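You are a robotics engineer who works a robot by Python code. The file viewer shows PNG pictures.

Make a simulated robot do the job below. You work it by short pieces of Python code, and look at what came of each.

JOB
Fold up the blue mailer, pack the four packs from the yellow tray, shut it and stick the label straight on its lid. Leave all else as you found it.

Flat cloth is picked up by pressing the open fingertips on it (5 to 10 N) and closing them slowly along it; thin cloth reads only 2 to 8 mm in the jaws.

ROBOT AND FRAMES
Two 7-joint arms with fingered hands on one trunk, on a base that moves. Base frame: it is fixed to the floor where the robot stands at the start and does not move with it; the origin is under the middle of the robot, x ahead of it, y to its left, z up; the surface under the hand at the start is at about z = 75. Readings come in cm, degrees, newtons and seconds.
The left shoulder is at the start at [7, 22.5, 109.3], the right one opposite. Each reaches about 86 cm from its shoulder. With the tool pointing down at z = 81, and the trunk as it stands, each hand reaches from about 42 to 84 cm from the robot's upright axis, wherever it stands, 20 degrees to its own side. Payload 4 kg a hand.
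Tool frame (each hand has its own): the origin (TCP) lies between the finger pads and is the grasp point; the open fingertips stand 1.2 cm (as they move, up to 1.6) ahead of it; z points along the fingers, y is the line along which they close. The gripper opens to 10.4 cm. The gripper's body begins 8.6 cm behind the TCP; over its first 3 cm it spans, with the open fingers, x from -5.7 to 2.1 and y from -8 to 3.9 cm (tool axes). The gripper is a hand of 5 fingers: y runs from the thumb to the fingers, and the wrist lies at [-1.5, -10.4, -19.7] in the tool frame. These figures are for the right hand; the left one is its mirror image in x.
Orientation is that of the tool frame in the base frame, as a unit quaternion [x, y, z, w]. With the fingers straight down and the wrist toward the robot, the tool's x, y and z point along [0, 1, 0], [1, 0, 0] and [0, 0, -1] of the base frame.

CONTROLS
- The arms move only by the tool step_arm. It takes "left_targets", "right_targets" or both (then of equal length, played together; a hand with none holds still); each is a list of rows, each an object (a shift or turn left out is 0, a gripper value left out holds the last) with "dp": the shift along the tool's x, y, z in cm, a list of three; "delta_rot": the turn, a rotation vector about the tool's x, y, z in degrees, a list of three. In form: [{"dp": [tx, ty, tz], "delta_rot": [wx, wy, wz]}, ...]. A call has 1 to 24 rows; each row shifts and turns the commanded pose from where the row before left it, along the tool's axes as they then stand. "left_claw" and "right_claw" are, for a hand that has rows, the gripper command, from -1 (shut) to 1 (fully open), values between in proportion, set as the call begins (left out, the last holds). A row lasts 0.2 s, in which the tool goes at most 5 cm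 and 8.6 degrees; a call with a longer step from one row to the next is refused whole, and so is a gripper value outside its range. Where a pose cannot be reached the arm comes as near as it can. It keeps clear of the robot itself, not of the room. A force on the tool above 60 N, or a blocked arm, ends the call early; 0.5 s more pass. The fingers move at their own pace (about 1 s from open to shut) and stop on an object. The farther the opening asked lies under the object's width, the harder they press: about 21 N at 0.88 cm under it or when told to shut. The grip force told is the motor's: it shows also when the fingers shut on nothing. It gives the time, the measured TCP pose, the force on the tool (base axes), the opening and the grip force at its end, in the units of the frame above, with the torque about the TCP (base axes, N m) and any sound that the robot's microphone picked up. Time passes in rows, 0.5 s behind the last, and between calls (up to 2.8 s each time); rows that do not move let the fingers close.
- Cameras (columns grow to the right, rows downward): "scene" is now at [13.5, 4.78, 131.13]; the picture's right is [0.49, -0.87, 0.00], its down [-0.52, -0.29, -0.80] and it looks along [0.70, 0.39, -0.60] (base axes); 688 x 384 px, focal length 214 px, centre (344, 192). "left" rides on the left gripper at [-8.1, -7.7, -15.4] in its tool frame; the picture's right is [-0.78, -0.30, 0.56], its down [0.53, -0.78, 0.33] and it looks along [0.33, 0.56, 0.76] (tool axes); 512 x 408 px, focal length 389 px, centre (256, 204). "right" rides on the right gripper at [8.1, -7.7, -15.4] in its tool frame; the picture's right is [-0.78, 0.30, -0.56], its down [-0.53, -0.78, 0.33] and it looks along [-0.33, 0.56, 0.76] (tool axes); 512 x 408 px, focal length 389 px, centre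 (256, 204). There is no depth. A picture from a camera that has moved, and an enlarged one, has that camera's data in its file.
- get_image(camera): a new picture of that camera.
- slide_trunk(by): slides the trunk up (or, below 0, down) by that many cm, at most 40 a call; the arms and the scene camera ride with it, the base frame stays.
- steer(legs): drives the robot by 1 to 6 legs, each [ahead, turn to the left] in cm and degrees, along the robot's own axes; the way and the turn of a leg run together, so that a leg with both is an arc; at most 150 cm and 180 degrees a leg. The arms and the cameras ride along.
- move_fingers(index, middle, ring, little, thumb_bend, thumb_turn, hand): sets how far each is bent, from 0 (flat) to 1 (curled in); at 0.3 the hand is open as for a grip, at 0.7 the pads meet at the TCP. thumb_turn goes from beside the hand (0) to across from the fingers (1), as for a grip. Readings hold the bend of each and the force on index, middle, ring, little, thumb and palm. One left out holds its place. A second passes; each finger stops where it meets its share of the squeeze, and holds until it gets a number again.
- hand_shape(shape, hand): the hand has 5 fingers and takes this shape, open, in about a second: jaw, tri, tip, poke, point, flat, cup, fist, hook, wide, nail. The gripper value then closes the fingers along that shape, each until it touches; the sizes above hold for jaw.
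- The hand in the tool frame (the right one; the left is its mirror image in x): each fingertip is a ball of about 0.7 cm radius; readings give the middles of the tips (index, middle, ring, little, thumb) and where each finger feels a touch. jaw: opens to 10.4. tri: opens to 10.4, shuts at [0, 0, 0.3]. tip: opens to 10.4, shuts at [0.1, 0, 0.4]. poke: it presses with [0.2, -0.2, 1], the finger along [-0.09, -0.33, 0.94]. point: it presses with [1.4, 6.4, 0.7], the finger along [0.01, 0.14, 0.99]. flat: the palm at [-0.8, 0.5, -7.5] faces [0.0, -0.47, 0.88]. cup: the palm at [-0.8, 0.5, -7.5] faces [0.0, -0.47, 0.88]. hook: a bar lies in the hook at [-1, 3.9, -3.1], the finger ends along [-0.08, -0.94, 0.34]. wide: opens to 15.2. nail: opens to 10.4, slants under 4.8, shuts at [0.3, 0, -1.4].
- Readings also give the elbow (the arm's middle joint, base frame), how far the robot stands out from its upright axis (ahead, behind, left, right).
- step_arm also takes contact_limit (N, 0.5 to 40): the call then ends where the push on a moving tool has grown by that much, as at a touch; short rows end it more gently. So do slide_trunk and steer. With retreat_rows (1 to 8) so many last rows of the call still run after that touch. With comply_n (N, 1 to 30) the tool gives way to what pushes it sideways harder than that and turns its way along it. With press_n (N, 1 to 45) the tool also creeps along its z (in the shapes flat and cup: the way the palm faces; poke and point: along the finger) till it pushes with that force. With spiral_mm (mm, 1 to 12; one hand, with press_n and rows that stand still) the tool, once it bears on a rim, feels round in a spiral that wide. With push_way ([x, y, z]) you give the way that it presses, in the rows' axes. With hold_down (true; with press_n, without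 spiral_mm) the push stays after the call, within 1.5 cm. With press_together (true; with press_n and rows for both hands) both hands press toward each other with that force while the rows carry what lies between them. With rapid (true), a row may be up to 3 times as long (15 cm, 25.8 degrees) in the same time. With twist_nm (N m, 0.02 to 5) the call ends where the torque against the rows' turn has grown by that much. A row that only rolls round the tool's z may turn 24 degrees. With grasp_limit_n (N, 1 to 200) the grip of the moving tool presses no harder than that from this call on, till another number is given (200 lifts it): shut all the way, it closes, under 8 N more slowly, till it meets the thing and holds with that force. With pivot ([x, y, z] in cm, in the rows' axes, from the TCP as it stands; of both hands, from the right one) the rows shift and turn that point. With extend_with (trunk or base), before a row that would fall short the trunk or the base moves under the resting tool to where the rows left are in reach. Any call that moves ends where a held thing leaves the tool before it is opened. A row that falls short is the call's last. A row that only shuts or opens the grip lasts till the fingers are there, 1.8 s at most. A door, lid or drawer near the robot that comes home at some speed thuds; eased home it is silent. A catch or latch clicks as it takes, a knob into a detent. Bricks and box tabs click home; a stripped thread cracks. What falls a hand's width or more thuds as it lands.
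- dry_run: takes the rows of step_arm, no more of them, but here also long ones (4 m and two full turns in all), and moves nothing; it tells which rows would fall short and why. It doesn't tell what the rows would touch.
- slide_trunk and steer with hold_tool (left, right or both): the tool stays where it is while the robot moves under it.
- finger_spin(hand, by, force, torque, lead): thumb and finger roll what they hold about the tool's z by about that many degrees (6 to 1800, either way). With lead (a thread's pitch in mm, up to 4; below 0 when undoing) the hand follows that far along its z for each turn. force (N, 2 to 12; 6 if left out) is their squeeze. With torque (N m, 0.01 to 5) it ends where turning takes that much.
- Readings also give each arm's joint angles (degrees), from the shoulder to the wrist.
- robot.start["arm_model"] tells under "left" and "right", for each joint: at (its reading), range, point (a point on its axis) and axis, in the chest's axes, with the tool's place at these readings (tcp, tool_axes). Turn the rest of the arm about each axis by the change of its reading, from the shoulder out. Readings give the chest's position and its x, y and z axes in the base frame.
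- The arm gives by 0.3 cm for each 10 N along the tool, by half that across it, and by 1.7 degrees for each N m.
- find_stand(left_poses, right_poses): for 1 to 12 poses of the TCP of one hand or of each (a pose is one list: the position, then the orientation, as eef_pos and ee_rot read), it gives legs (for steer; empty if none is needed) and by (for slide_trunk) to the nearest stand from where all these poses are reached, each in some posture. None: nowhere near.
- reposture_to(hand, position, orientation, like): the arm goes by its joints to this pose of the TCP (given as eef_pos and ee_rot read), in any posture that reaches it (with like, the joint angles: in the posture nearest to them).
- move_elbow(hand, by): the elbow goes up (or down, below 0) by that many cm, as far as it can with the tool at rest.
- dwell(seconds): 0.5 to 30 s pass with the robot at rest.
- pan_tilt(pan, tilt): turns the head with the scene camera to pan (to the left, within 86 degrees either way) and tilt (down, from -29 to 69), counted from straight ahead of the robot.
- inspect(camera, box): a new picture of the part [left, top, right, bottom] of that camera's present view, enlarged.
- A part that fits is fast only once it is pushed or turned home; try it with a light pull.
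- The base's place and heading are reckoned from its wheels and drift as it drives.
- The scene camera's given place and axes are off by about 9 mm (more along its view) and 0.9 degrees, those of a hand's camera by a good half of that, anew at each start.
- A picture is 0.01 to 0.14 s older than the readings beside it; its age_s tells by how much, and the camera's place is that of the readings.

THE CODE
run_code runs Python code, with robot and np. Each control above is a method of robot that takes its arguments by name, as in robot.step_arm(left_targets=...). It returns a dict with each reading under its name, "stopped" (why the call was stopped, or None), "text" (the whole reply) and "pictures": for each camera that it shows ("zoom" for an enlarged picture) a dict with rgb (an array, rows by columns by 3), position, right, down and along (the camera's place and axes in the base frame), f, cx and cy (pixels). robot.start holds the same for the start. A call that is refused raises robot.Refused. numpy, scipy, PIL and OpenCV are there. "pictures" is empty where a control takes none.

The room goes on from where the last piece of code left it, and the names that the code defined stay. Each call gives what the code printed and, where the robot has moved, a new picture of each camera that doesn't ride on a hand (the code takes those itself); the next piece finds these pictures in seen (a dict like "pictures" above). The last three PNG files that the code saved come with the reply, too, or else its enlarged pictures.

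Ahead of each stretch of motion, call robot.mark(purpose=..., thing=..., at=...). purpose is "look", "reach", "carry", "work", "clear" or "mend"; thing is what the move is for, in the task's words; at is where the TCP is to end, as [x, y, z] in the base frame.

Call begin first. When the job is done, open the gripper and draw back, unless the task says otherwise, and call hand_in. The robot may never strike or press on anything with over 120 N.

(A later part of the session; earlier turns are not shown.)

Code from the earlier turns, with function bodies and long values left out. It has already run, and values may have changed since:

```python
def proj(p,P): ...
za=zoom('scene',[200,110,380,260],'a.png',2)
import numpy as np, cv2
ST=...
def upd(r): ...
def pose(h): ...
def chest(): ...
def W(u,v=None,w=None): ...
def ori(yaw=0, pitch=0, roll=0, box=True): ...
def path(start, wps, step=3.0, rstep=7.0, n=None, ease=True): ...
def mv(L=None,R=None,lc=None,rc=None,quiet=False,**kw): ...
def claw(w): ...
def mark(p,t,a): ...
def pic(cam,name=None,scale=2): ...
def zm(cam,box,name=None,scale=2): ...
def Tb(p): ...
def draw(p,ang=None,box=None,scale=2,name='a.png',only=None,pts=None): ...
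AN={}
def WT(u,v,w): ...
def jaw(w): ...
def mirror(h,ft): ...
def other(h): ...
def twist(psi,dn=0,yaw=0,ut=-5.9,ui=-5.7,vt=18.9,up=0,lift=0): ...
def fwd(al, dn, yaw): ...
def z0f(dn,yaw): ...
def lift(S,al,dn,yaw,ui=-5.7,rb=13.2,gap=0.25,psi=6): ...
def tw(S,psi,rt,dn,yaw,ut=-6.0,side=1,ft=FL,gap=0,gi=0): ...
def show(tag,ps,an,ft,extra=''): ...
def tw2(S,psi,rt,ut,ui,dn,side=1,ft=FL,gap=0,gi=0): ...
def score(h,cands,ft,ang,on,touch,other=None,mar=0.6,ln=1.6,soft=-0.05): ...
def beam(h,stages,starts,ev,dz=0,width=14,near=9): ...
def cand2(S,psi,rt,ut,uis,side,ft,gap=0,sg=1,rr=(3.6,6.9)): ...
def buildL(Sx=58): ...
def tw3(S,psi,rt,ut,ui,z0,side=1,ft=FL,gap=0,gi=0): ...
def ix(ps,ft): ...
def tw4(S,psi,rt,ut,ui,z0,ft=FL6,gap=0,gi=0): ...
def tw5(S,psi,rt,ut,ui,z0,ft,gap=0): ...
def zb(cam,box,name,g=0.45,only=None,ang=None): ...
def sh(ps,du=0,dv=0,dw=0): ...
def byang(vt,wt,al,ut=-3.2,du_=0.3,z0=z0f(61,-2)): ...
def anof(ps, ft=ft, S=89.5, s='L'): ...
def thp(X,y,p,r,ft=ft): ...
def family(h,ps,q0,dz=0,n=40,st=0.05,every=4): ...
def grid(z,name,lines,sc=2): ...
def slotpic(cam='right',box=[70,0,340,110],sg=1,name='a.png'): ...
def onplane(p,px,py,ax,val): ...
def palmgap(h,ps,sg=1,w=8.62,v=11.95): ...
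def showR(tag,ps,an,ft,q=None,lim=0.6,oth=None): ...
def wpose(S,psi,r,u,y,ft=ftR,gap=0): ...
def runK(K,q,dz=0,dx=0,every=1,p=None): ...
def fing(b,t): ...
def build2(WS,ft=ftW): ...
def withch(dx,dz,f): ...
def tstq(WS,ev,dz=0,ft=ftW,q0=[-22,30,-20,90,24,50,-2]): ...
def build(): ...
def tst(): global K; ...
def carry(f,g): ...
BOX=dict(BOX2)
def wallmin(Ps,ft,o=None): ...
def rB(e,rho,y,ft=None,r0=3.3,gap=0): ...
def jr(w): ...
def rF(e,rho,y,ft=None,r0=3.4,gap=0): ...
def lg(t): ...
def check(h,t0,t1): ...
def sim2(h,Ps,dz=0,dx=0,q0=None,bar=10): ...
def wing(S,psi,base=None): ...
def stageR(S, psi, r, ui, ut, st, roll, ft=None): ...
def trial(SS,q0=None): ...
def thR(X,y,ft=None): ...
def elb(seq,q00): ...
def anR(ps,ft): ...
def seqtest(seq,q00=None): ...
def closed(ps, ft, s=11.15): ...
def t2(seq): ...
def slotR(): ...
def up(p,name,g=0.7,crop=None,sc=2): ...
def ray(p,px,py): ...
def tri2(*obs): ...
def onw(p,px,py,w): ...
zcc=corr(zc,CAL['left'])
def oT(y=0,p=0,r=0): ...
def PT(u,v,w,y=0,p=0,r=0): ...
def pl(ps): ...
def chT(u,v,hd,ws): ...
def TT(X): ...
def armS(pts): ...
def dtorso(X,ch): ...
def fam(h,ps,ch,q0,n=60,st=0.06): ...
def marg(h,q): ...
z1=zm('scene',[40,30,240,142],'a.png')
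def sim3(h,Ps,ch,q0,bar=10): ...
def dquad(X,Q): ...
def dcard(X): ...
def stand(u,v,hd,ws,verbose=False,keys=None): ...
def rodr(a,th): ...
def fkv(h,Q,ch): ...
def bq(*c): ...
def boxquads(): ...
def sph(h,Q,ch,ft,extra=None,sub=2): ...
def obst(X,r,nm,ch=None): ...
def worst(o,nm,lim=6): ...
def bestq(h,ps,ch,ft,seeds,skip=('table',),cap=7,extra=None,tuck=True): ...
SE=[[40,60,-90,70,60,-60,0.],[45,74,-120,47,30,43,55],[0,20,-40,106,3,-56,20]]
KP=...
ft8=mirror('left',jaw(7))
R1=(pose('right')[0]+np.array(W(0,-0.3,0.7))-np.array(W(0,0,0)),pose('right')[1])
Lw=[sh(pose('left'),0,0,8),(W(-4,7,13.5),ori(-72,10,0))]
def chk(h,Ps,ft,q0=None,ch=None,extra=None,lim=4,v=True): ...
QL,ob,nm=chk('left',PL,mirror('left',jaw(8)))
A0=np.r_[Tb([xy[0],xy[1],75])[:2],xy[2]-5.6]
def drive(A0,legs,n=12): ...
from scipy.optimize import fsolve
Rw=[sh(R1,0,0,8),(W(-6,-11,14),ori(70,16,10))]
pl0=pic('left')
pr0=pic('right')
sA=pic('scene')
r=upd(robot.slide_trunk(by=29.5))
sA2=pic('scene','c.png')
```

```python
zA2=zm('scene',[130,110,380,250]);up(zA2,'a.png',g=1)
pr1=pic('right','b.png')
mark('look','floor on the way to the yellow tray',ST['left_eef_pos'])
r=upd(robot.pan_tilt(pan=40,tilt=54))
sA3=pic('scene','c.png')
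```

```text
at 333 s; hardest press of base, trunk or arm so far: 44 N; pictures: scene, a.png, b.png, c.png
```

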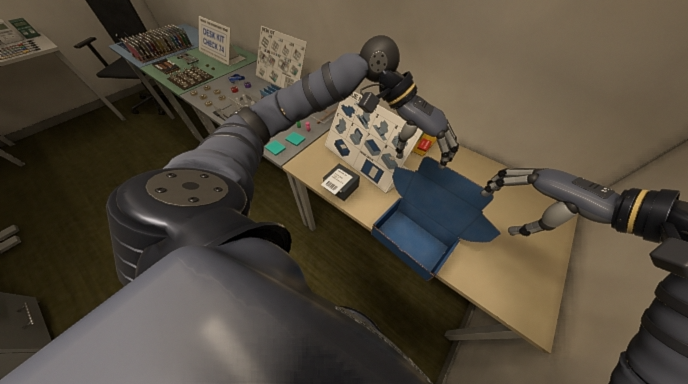

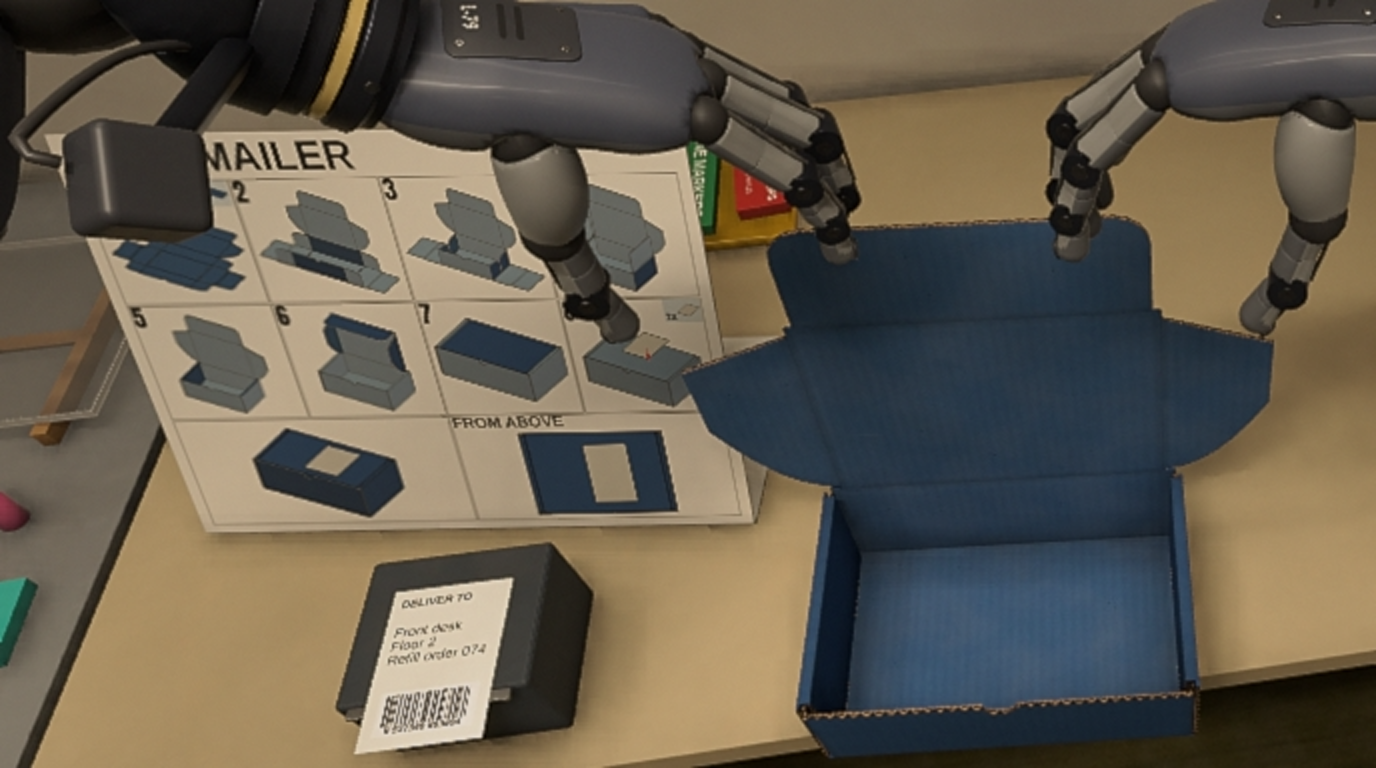

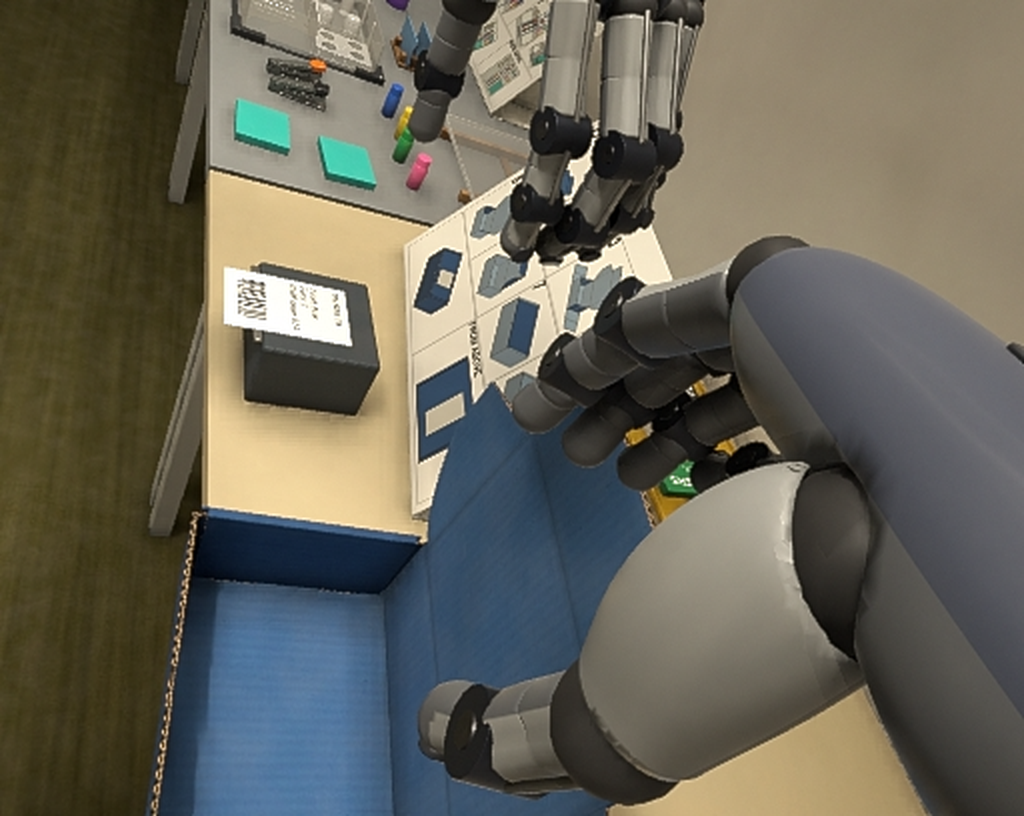

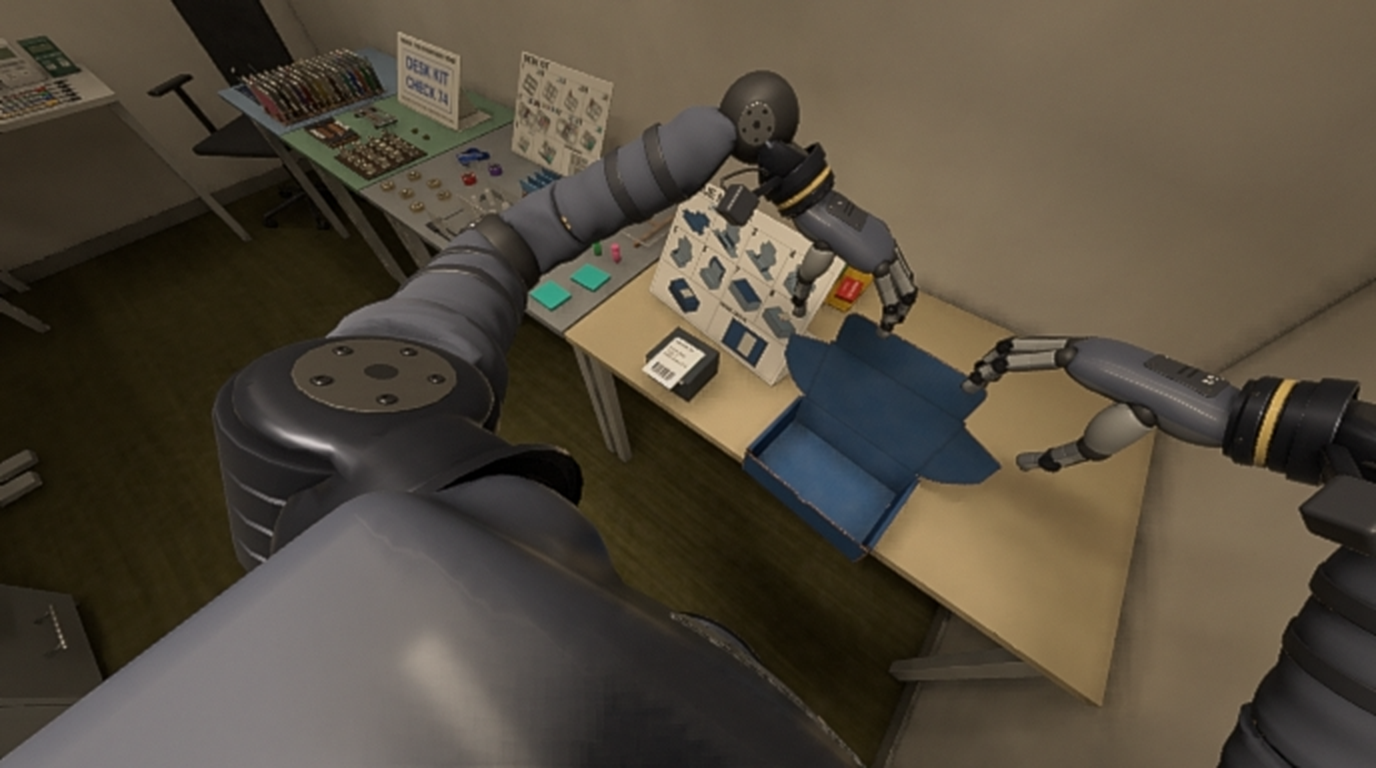

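```python
for px in [(72,594),(105,680),(0,585),(0,705),(35,470)]:
    print(px,[onw(sA3,*px,w).round(0).tolist() for w in (-74.9,-40,-15)])
X,e=tri2((z1,68,89),(zA2,47,135),(za,444,56));print('TL',Tb(X).round(1),e)
X,e=tri2((z1,68,89),(zA2,47,135));print('TL',Tb(X).round(1),e)
print('BL',onw(zA2,207,532,0.2).round(1),onw(pr1,405,248,0.3).round(1),'BR',onw(zA2,752,523,0.2).round(1),onw(pr1,413,515,0.3).round(1))
print('table front',onw(pr1,208,170,0).round(1),onw(pr1,203,505,0).round(1),onw(sA2,257,533,0).round(1),onw(sA2,868,440,0).round(1))
print('lid top',Tb(tri2((sA,570,83),(sA2,610,302))[0]))
zA3=zm('scene',[310,70,470,210]);up(zA3,'a.png',g=1)
```

```text
(72, 594) [[-168.0, 185.0, -75.0], [-144.0, 146.0, -40.0], [-126.0, 118.0, -15.0]]
(105, 680) [[-168.0, 148.0, -75.0], [-143.0, 118.0, -40.0], [-126.0, 96.0, -15.0]]
(0, 585) [[-182.0, 207.0, -75.0], [-155.0, 163.0, -40.0], [-135.0, 132.0, -15.0]]
(0, 705) [[-188.0, 164.0, -75.0], [-159.0, 130.0, -40.0], [-138.0, 106.0, -15.0]]
(35, 470) [[-166.0, 252.0, -75.0], [-142.0, 198.0, -40.0], [-125.0, 159.0, -15.0]]
TL [14.  74.7 26.7] 1.1279136807795467
TL [12.6 73.9 26.8] 0.11744564317412476
BL [-1.5 76.4  0.2] [-1.6 76.2  0.3] BR [-7.1 34.7  0.2] [-7.3 34.8  0.3]
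table front [-25.8  82.5   0. ] [-25.9  34.6   0. ] [-25.7  82.3   0. ] [-24.7 -33.3   0. ]
lid top [-10.07  13.78  31.45]
at 333 s; hardest press of base, trunk or arm so far: 44 N; pictures: a.png
```

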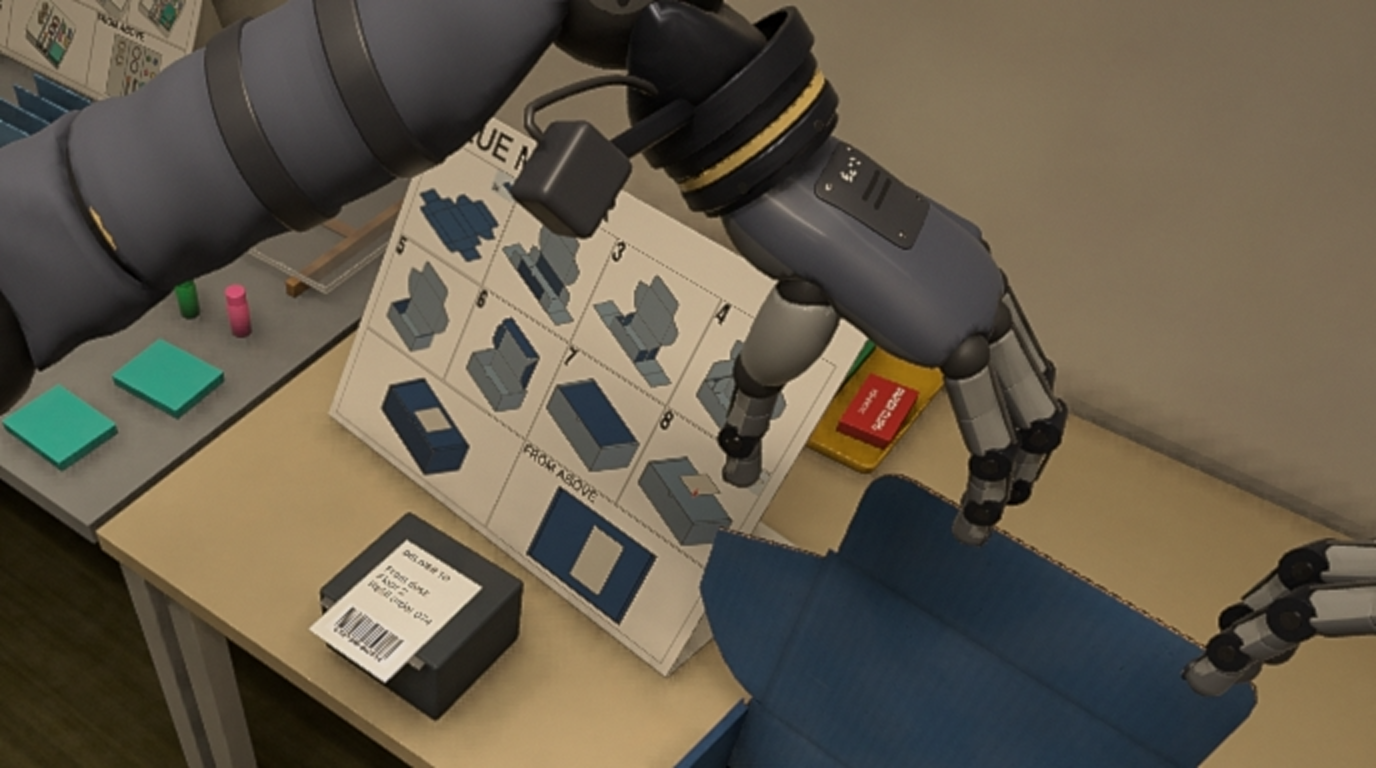

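```python
CQ=np.array([[-7.2,34.7,0],[-1.5,76.3,0],[13.0,74.2,26.7],[7.3,32.3,26.7]],float)
for st_ in [(-42,45,-70,58),(-42,45,-60,58),(-43,42,-65,58)]:
    ch=chT(*st_);print(st_)
    for k,ps in KP.items():
        b=bestq('left',ps,ch,ft8,SE)
        print('  ',k,None if b is None else (b[1].round(0).astype(int).tolist(),'c%.1f m%.0f'%b[2:4],b[4].round(0).tolist(),b[5]))
```

```text
(-42, 45, -70, 58)
   red0 ([55, 71, -121, 68, 38, -27, 124], 'c7.2 m26', [13.0, 48.0, 50.0], '')
   red90 ([38, 63, -119, 30, 36, 49, 57], 'c7.4 m28', [11.0, 47.0, 44.0], '')
   green ([23, 57, -117, 10, 43, 62, 59], 'c4.5 m8', [9.0, 49.0, 40.0], 'card 4.5(fore@0)')
   white ([12, 66, -119, 24, 59, 65, 43], 'c5.1 m22', [10.0, 54.0, 43.0], 'card 5.1(fore@0)')
   black ([31, 76, -119, 51, 130, 5, 37], 'c8.0 m28', [13.0, 53.0, 49.0], '')
   boxR ([-7, 10, -27, 97, 4, -49, 4], 'c2.5 m33', [-15.0, 50.0, 25.0], 'lid 3.0(fore@0) flap 2.5(fore@0)')
   boxL ([-27, 13, -22, 110, 1, -44, 0], 'c4.7 m34', [-17.0, 61.0, 28.0], 'flap 5.4(fore@0) L 4.7(wrist@0) Lo 4.7(wrist@0)')
   box0 ([2, 8, -47, 93, -23, -100, 110], 'c5.2 m15', [-15.0, 45.0, 25.0], 'flap 5.2(fore@0) F 5.8(wrist@0)')
(-42, 45, -60, 58)
   red0 ([60, 59, -121, 63, 45, -31, 112], 'c6.5 m26', [12.0, 51.0, 48.0], '')
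   red90 ([47, 51, -122, 23, 23, 48, 66], 'c6.4 m21', [10.0, 49.0, 42.0], '')
   green None
   white ([32, 64, -120, 29, 37, 57, 48], 'c5.4 m27', [10.0, 58.0, 44.0], 'card 5.4(fore@0)')
   black ([46, 70, -119, 51, 51, -7, 104], 'c7.3 m28', [11.0, 58.0, 48.0], '')
   boxR ([3, 10, -40, 91, 6, -49, 6], 'c2.2 m33', [-14.0, 50.0, 25.0], 'lid 2.8(fore@0) flap 2.2(fore@0)')
   boxL ([-19, 12, -30, 106, 3, -47, -4], 'c4.7 m35', [-19.0, 61.0, 27.0], 'flap 5.5(fore@0) L 4.7(wrist@0) Lo 4.7(wrist@0) body 5.9(fore@0)')
   box0 ([9, 5, -58, 86, -19, -99, 110], 'c5.5 m16', [-15.0, 45.0, 26.0], 'flap 5.5(fore@0) F 5.8(wrist@0)')
(-43, 42, -65, 58)
   red0 ([56, 68, -121, 65, 40, -26, 118], 'c6.7 m26', [12.0, 48.0, 49.0], '')
   red90 ([40, 55, -129, 18, 39, 55, 60], 'c5.8 m16', [9.0, 46.0, 42.0], 'card 5.8(fore@0)')
   green None
   white ([12, 59, -116, 10, 50, 69, 50], 'c2.5 m8', [6.0, 54.0, 40.0], 'card 2.5(fore@0)')
   black ([35, 73, -120, 46, 79, 3, 84], 'c7.1 m27', [11.0, 53.0, 48.0], '')
   boxR ([-8, 12, -29, 98, 6, -49, 1], 'c3.0 m35', [-16.0, 50.0, 26.0], 'lid 3.3(fore@0) flap 3.0(fore@0)')
   boxL ([-30, 10, -19, 111, 6, -43, -12], 'c4.6 m33', [-21.0, 61.0, 29.0], 'flap 5.5(fore@0) L 4.7(wrist@0) Lo 4.7(wrist@0) body 4.6(cam@0)')
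   box0 ([0, 9, -50, 95, -24, -99, 109], 'c5.8 m16', [-16.0, 46.0, 25.0], 'flap 5.9(fore@0) F 5.8(wrist@0)')
at 333 s; hardest press of base, trunk or arm so far: 44 N; pictures: none, as the robot has not moved
```

```python
def axisT():
    xy=ST['robot x, y, heading'];return np.r_[Tb([xy[0],xy[1],75])[:2],xy[2]-5.6]
A0=axisT();th=88
f=lambda x:drive(A0,[[0,th],[x[0],0],[x[1],-70-th-A0[2]]])[-1][:2]-[-41,46]
x=fsolve(f,[33,20]);legs=[[0,th],[round(float(x[0]),1),0],[round(float(x[1]),1),round(float(-70-th-A0[2]),1)]]
D=drive(A0,legs,24);print(legs,'leg dist %.1f'%np.hypot(D[:,0]+21,D[:,1]-76).min());ok=True
for h,ft in (('left',mirror('left',jaw(8))),('right',jaw(6.5))):
    Xs=[sph(h,np.array(ST[h+'_joint angles']),chT(*d,57.9),ft) for d in D];X=np.concatenate([x[0] for x in Xs]);o=obst(X,Xs[0][1],Xs[0][2]);print(h,worst(o,Xs[0][2],15));ok&=min(v.min() for v in o.values())>5.5
if ok:
    mark('reach','packs in the yellow tray',WT(31,35,2))
    r=upd(robot.steer(legs=legs));print(r['stopped'],ST['clock'],axisT(),ST['chest position'],ST['hardest press of base, trunk or arm so far'])
    print(r['text'][:300])
    sB=pic('scene','a.png');lB=pic('left','b.png');rB=pic('right','c.png')
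```

```text
[[0, 88], [31.0, 0], [40.8, -157.5]] leg dist 34.0
left card 13.8(upper@69) lid 9.1(thumb@71)
right lid 9.4(upper@58) flap 11.8(upper@56) wall 6.5(upper@0)
None 344.8 [-40.65  47.14 -67.8 ] [15.69, 50.46, 132.68] 44 N
clock: 344.8
left_eef_pos: [49.24, 14.28, 117.35]
left_ee_rot: [0.909, -0.409, -0.037, 0.068]
left_ft_force: [0.3, 0.3, -0.1]
left_moment: [0.0, 0.03, 0.0]
left_gripper_width: 8.12
left_finger_force: 0.0
left_shape: jaw
left_bend: [0.39, 0.39, 0.39, 0.39, 0.38, 0.99]
left_finger forces: [0.0, 0.1, 0
at 345 s; hardest press of base, trunk or arm so far: 44 N; pictures: scene, a.png, b.png, c.png
```

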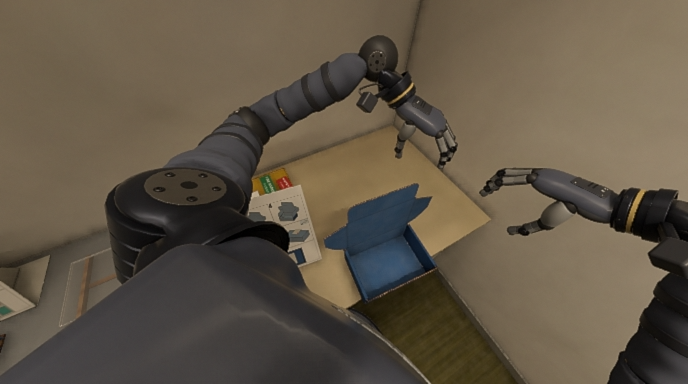

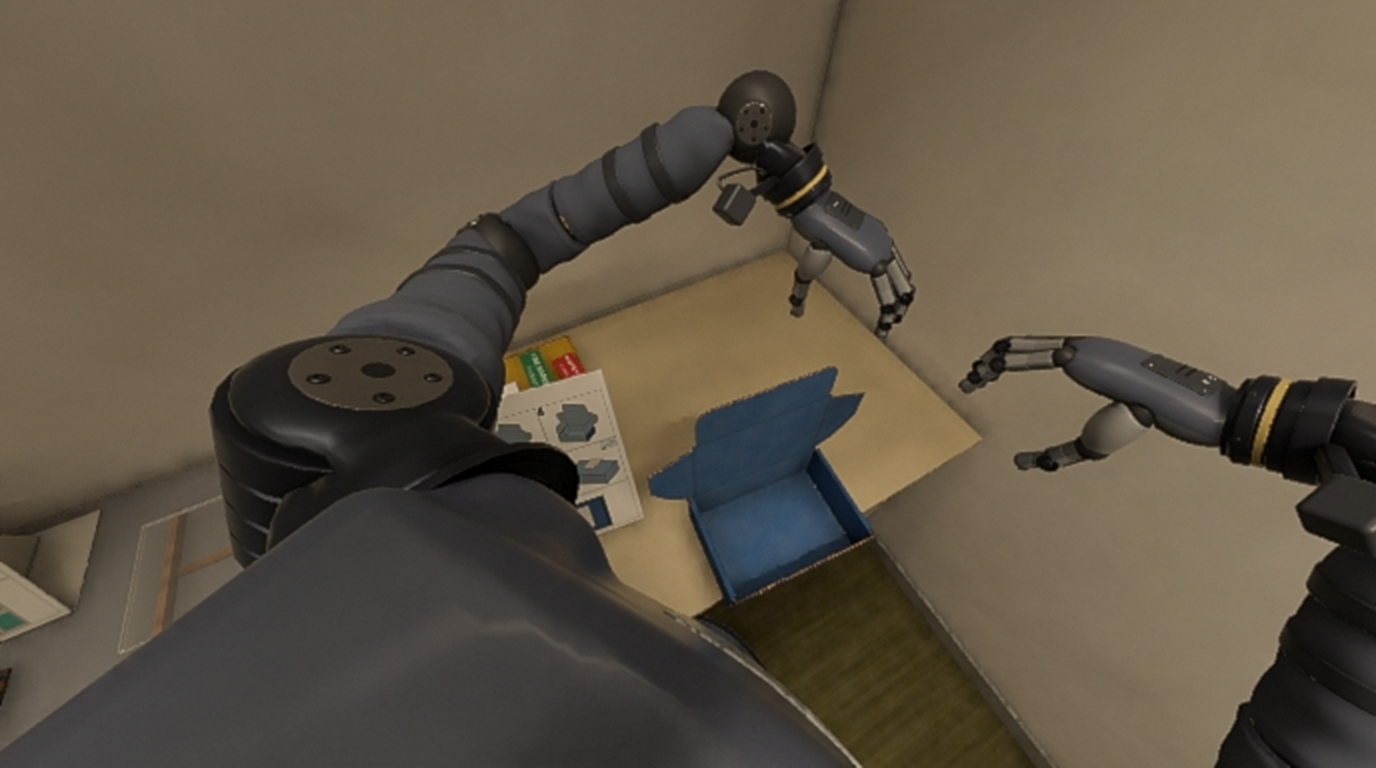

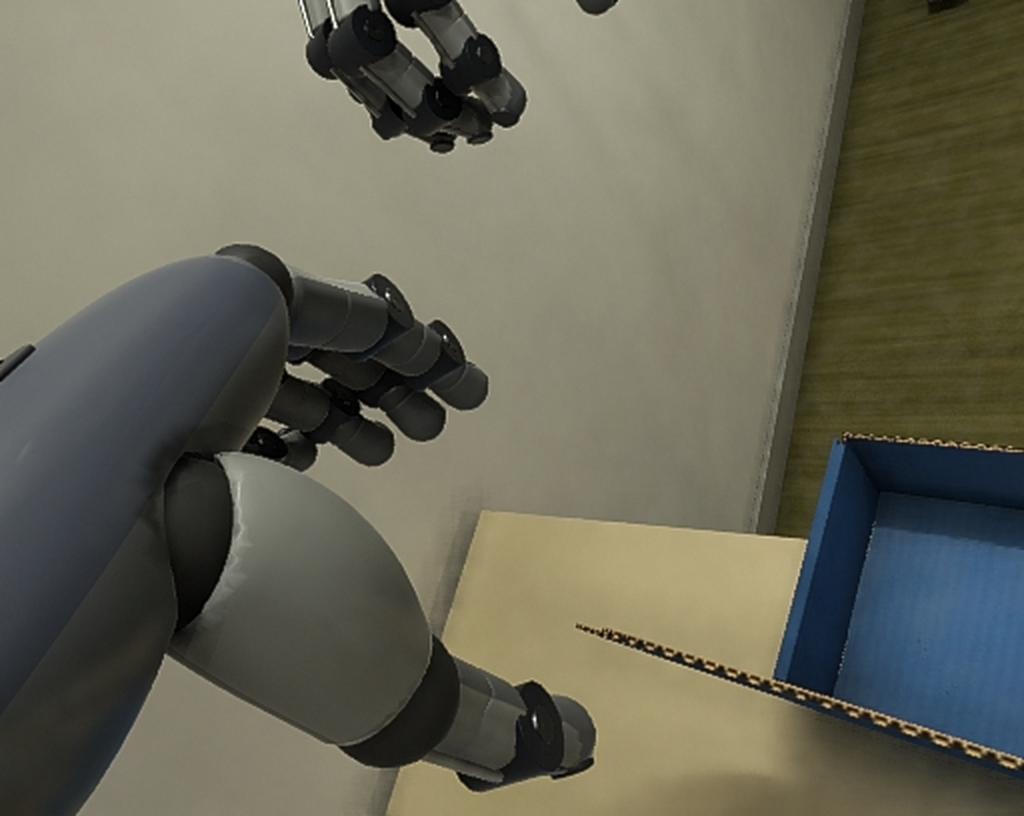

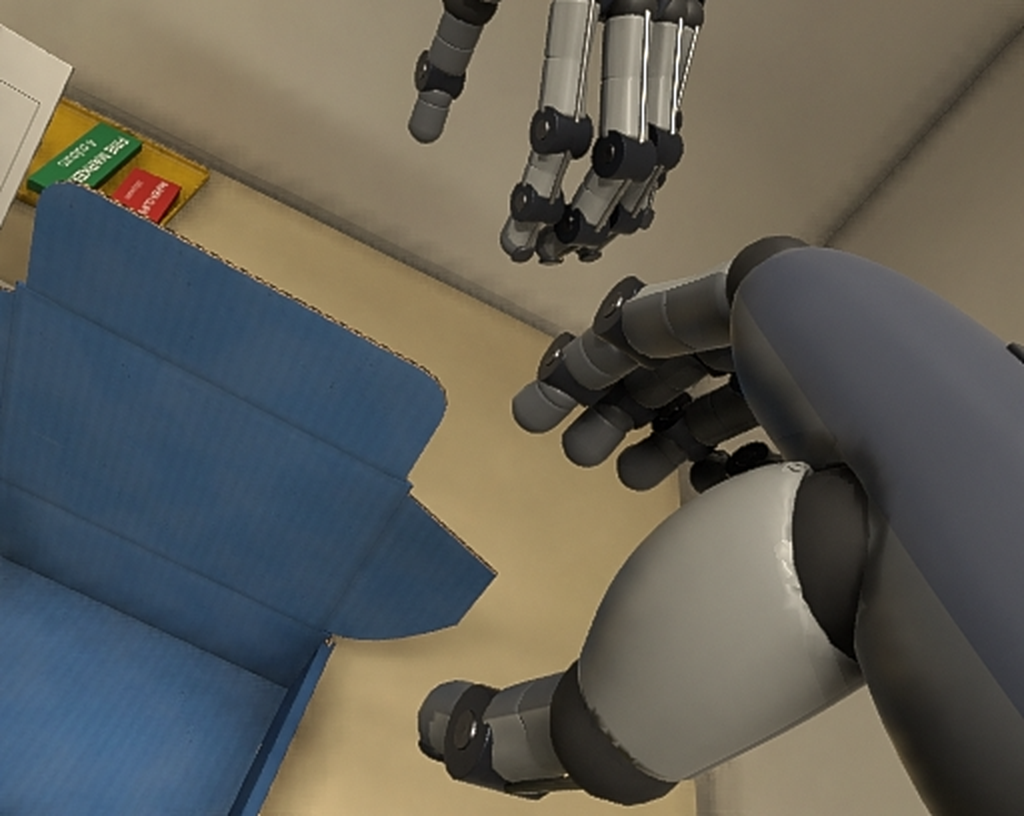

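```python
draw(lB,name='a.png');draw(rB,name='b.png')
zB=zm('scene',[235,150,455,315]);draw(zB,name='c.png',pts=[WT(*c) for c in CQ])
```

```text
at 345 s; hardest press of base, trunk or arm so far: 44 N; pictures: a.png, b.png, c.png
```

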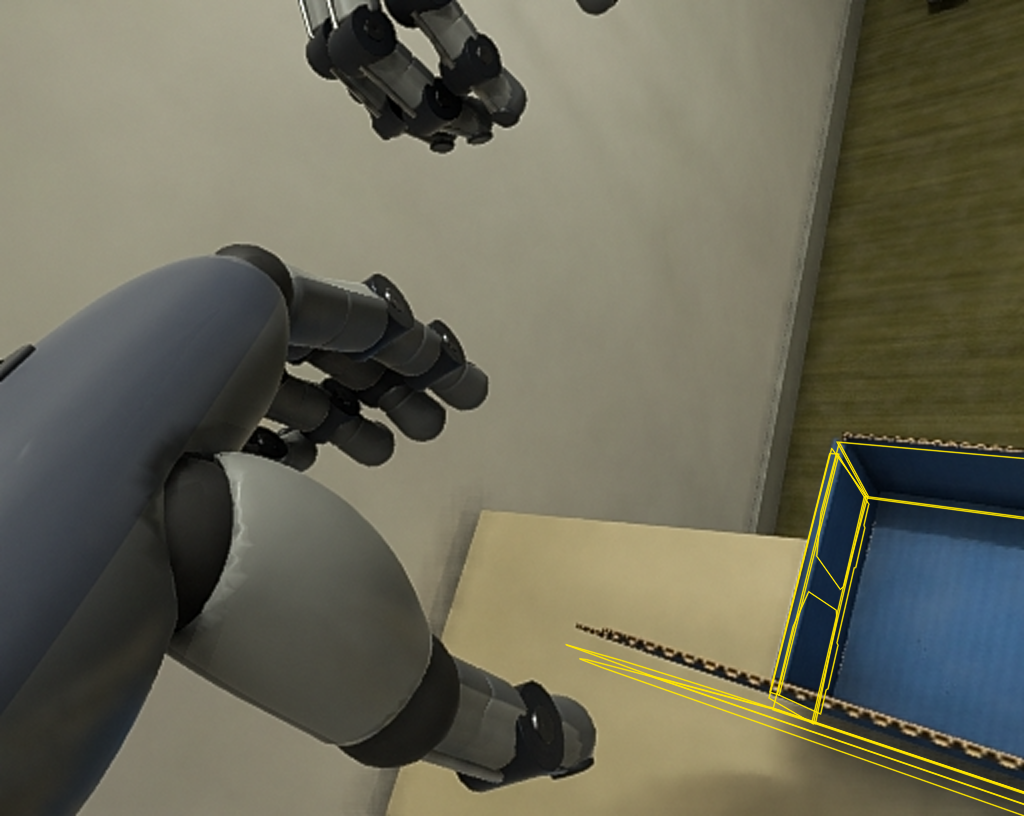

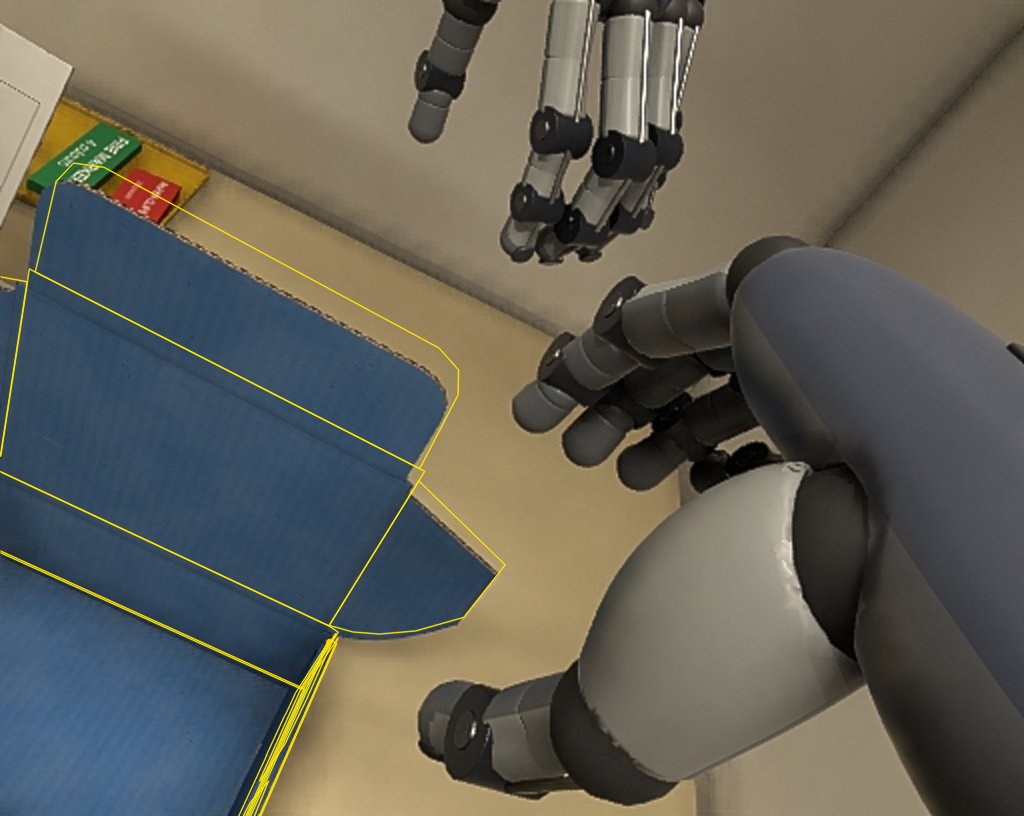

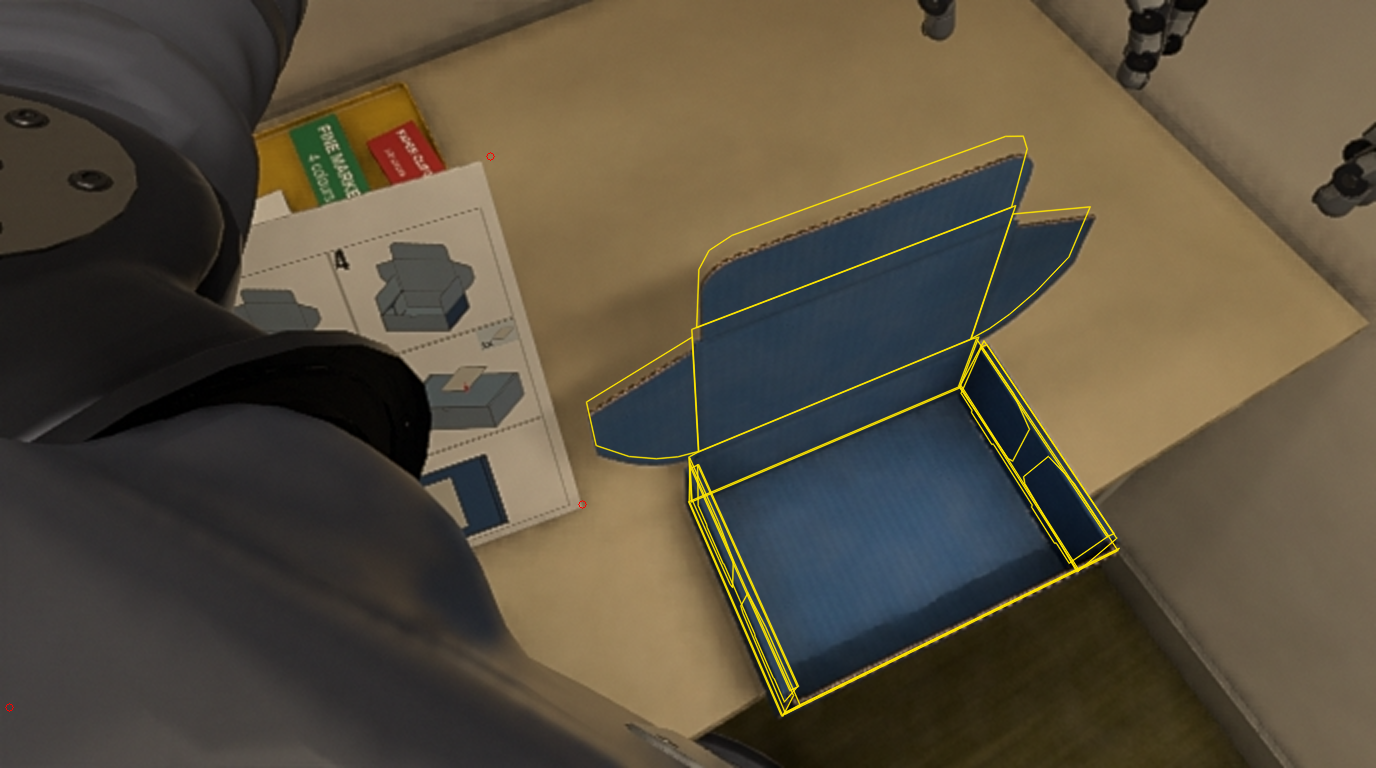

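```python
zr=zm('right',[0,35,120,131]);up(zr,'a.png',g=0.8)
zs=zm('scene',[235,150,350,214]);up(zs,'b.png',g=0.8)
up(zA3,'c.png',g=0.8,crop=None)
```

```text
at 345 s; hardest press of base, trunk or arm so far: 44 N; pictures: a.png, b.png, c.png
```

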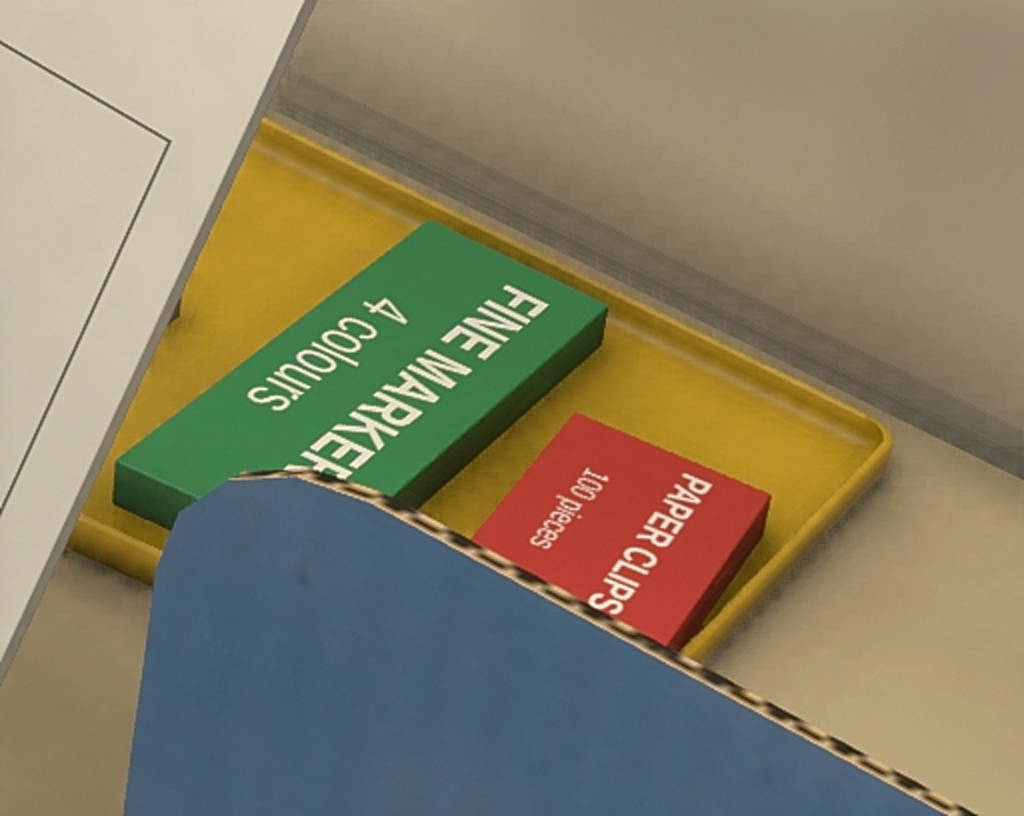

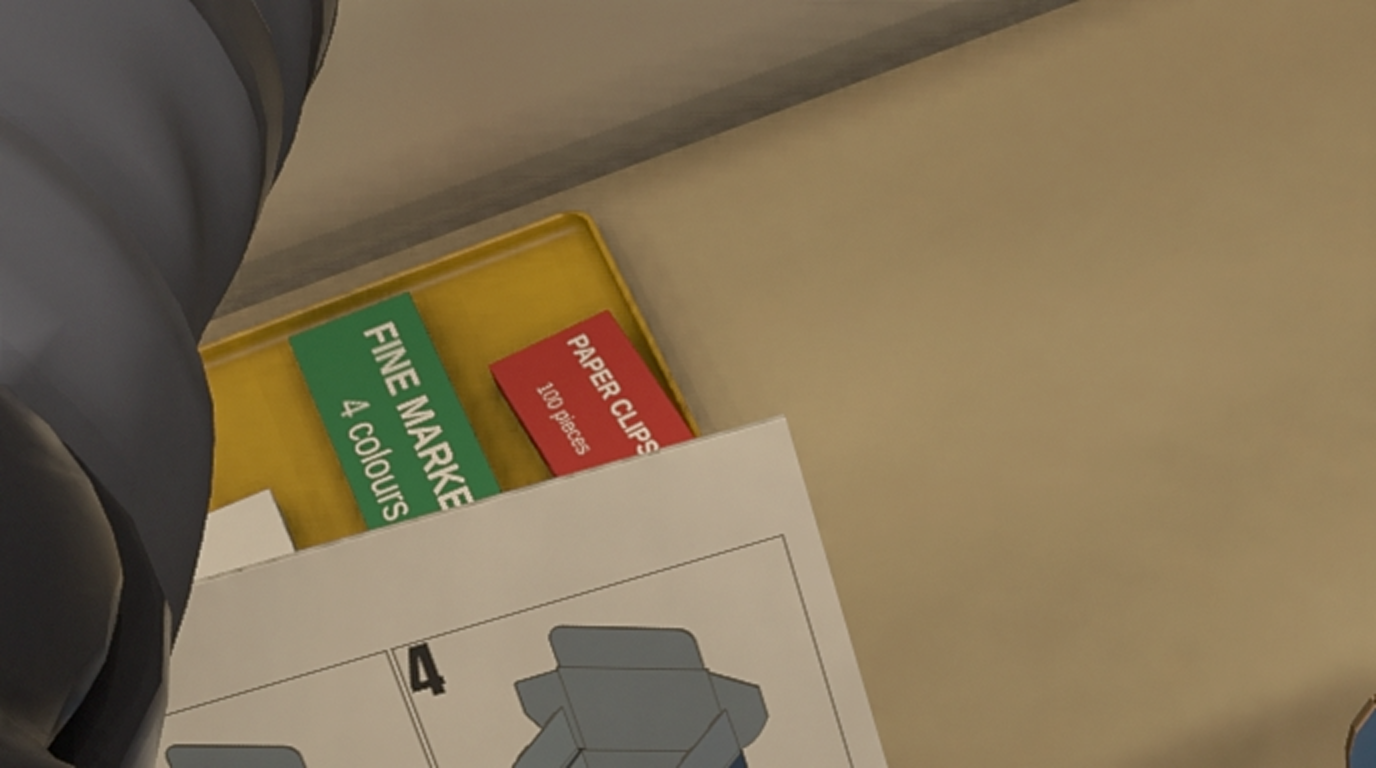

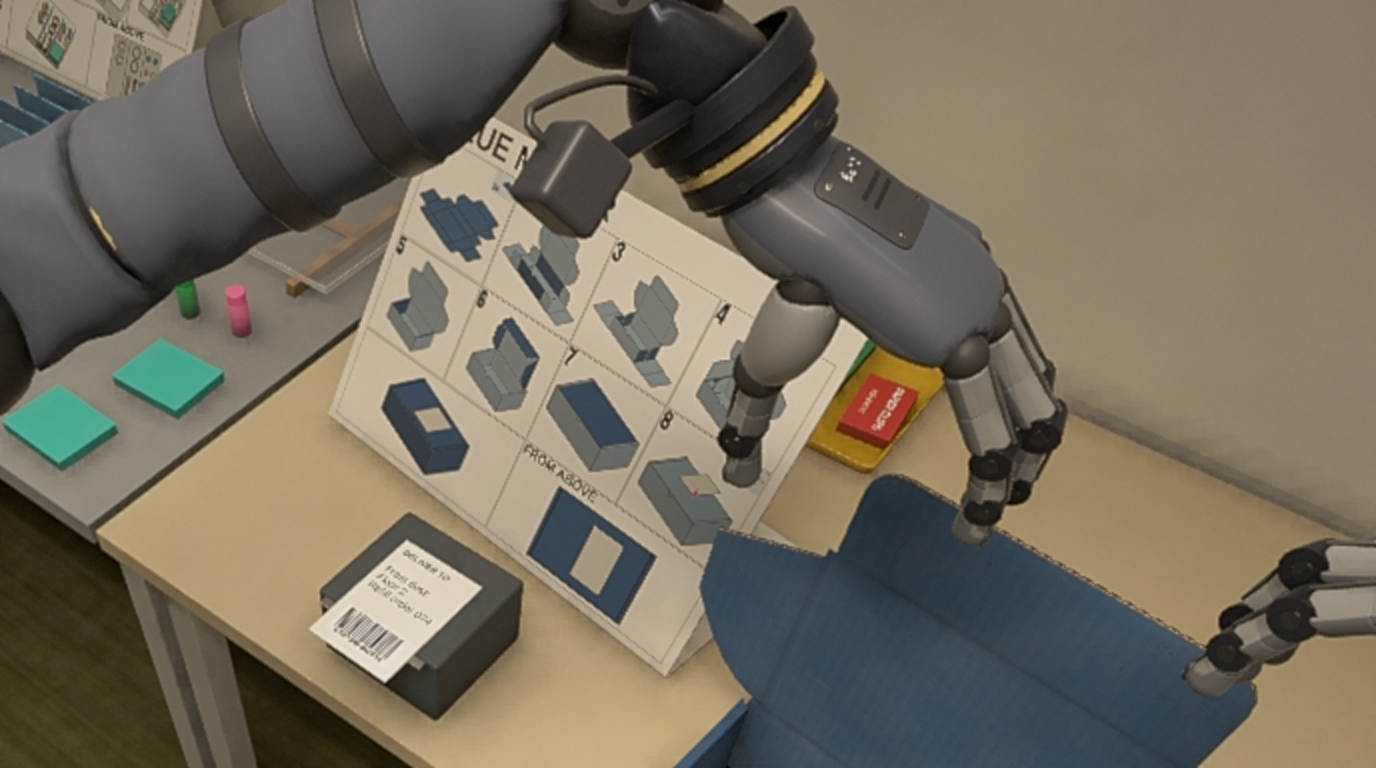

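```python
print('cardTR',[Tb(x).round(1) if hasattr(x,'shape') and x.shape else round(x,2) for x in tri2((zs,784,417),(rB,74,68))], Tb(tri2((zs,784,417),(rB,74,68),(z1,1207,79))[0]).round(1))
G={'gFL':[(zr,430,221),(zs,290,340),(zcc,260,347)],'gFR':[(zr,607,305),(zs,409,293),(zcc,343,249)],'gNL':[(zr,115,463)],
   'rFL':[(zr,577,413),(zs,491,366),(zcc,385,291)],'rFR':[(zr,770,495),(zs,607,310),(zcc,474,183)],'rNR':[(zcc,540,305),(zA3,885,437)],'rNL':[(zcc,428,418),(zA3,839,421)],'wFR':[(zs,270,491),(zcc,228,506)]}
for k,ob in G.items():
    w=2.0 if k[0]=='g' else 2.7
    print(k,[onw(*o,w)[:2].round(1).tolist() for o in ob], (Tb(tri2(*ob)[0]).round(1) if len(ob)>1 else ''))
def hgt(p,top,bot,wf=0.3):
    b=onw(p,*bot,wf);ws=np.arange(0.5,5,0.05);d=[np.linalg.norm(proj(p,WT(b[0],b[1],w))*2-top) for w in ws];return b[:2].round(1),round(ws[np.argmin(d)]-wf,2),round(min(d),1)
print('green',hgt(zr,(115,463),(114,503)),hgt(zr,(607,305),(603,345)),hgt(zcc,(343,249),(372,266)))
print('red',hgt(zcc,(428,418),(465,437)),hgt(zcc,(474,183),(511,208)))
print('white',hgt(zcc,(228,506),(263,523)),'black',hgt(zcc,(164,474),(200,492)))
print('tray FR corner',onw(zr,890,435,1.3),onw(zs,585,212,1.3),'NR',onw(zcc,580,375,1.3),onw(zA3,867,467,1.3))
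```

```text
cardTR [array([ 7.4, 32.9, 26.4]), np.float64(0.01)] [ 7.4 32.8 26.5]
gFL [[39.1, 45.0], [39.2, 45.0], [38.9, 43.7]] [40.2 45.   1.3]
gFR [[39.2, 40.3], [39.4, 40.3], [39.1, 38.9]] [40.4 40.2  1.3]
gNL [[24.6, 44.6]] 
rFL [[33.3, 38.3], [33.7, 38.6], [32.9, 36.6]] [35.2 38.4  1.4]
rFR [[33.7, 33.5], [34.3, 33.9], [33.4, 32.0]] [35.7 33.6  1.4]
rNR [[24.9, 30.9], [26.8, 33.0]] [30.8 33.5 -0.4]
rNL [[25.2, 35.9], [26.1, 37.2]] [28.2 37.6  1.1]
wFR [[31.9, 47.5], [30.9, 45.2]] [33.7 47.4  1.1]
green (array([25.3, 45. ]), np.float64(1.15), np.float64(1.8)) (array([39.9, 40.5]), np.float64(1.25), np.float64(3.0)) (array([40.6, 39.5]), np.float64(1.1), np.float64(1.2))
red (array([27.5, 37. ]), np.float64(1.3), np.float64(2.1)) (array([35.7, 32.8]), np.float64(1.4), np.float64(1.0))
white (array([33.4, 46.8]), np.float64(1.25), np.float64(0.4)) black (array([38.7, 50. ]), np.float64(1.35), np.float64(0.4))
tray FR corner [40.67 33.03  1.3 ] [40.9  32.87  1.3 ] NR [23.23 31.31  1.3 ] [23.8  32.77  1.3 ]
at 345 s; hardest press of base, trunk or arm so far: 44 N; pictures: none, as the robot has not moved
```

```python
AN['lid']=1.0;BOX['c']=BOX['c']+np.array([-0.2,0.1,0])
CQ=np.array([[-7.3,35.0,0],[-1.6,76.6,0],[13.1,74.4,26.6],[7.4,32.7,26.6]],float)
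def boxquads():
    ul=lambda w:np.interp(w,[8.3,32],[8.7,9.4])
    return {'lid':bq((ul(8),-11.6,8),(ul(8),11.6,8),(ul(32),11.6,31.6),(ul(32),-11.6,31.6)),
     'flap':bq((ul(10),-18.7,10),(ul(10),18.7,10),(ul(23),18.7,23),(ul(23),-18.7,23)),
     'F':bq((-8.1,-12,0),(-8.1,12,0),(-8.7,12,8.4),(-8.7,-12,8.4)),'B':bq((8.1,-12,0),(8.1,12,0),(8.7,12,8.4),(8.7,-12,8.4)),
     'L':bq((-8.2,11.87,0),(8.2,11.87,0),(8.2,11.87,8.4),(-8.2,11.87,8.4)),'R':bq((-8.2,-11.87,0),(8.2,-11.87,0),(8.2,-11.87,8.4),(-8.2,-11.87,8.4))}
BQ=boxquads();CH=chest();qL=np.array(ST['left_joint angles'],float);ft9=mirror('left',jaw(9))
print('black',[onw(zcc,*x,1.7)[:2].round(1).tolist() for x in [(164,474),(10,655),(165,540),(70,680)]],'white',[onw(zcc,*x,1.6)[:2].round(1).tolist() for x in [(228,506),(232,572),(70,682)]])
gR=PT(31.8,35.5,1.6,4,0);b=bestq('left',gR,CH,ft9,SE);print(b)
for hgt_ in (12,18):
    up_=path(gR,[sh(gR,0,0,hgt_)],n=6);Q,ob,nm=chk('left',up_,ft9,q0=b[1],lim=8)
    J=qL+(Q[-1]-qL)*np.linspace(0,1,16)[:,None];X,r,nm=sph('left',J,CH,ft9);print(worst(obst(X,r,nm,CH),nm,12));print(TT(fkv('left',J,CH)[0])[::2].round(0).tolist())
```

```text
black [[38.5, 49.9], [38.1, 59.7], [34.9, 50.1], [33.1, 55.9]] white [[33.3, 46.7], [29.9, 46.9], [33.2, 56.1]]
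(np.float64(10.394394290454034), array([  55.75,   65.95, -119.69,   69.76,   31.42,  -38.41,  133.27]), np.float64(6.105615317438596), np.float64(27.308884762924507), array([14.28, 49.57, 48.53]), '')
left err 0.0 marg 27 q [72.0, 84.0, -117.0, 91.0, 36.0, -51.0, 116.0] E [15.0, 57.0, 55.0] | card 6.4(fore@0) table 1.4(middle@0) back 6.1(middle@5)
card 10.3(fore@15) lid 4.8(index@3) flap 11.1(index@4) back 6.1(middle@15)
[[-11.0, 8.0, 42.0], [-7.0, 8.0, 37.0], [-2.0, 9.0, 32.0], [4.0, 11.0, 27.0], [11.0, 14.0, 22.0], [17.0, 18.0, 19.0], [24.0, 24.0, 16.0], [29.0, 32.0, 14.0]]
left err 0.0 marg 27 q [78.0, 91.0, -112.0, 98.0, 40.0, -58.0, 106.0] E [14.0, 61.0, 57.0] | card 6.5(fore@0) table 1.9(middle@0) back 6.1(middle@5)
card 11.8(thumb@10) lid 5.8(index@2) back 6.1(middle@15)
[[-11.0, 8.0, 42.0], [-6.0, 8.0, 38.0], [-1.0, 9.0, 34.0], [5.0, 12.0, 30.0], [12.0, 15.0, 27.0], [19.0, 19.0, 24.0], [25.0, 25.0, 22.0], [30.0, 32.0, 20.0]]
at 345 s; hardest press of base, trunk or arm so far: 44 N; pictures: none, as the robot has not moved
```

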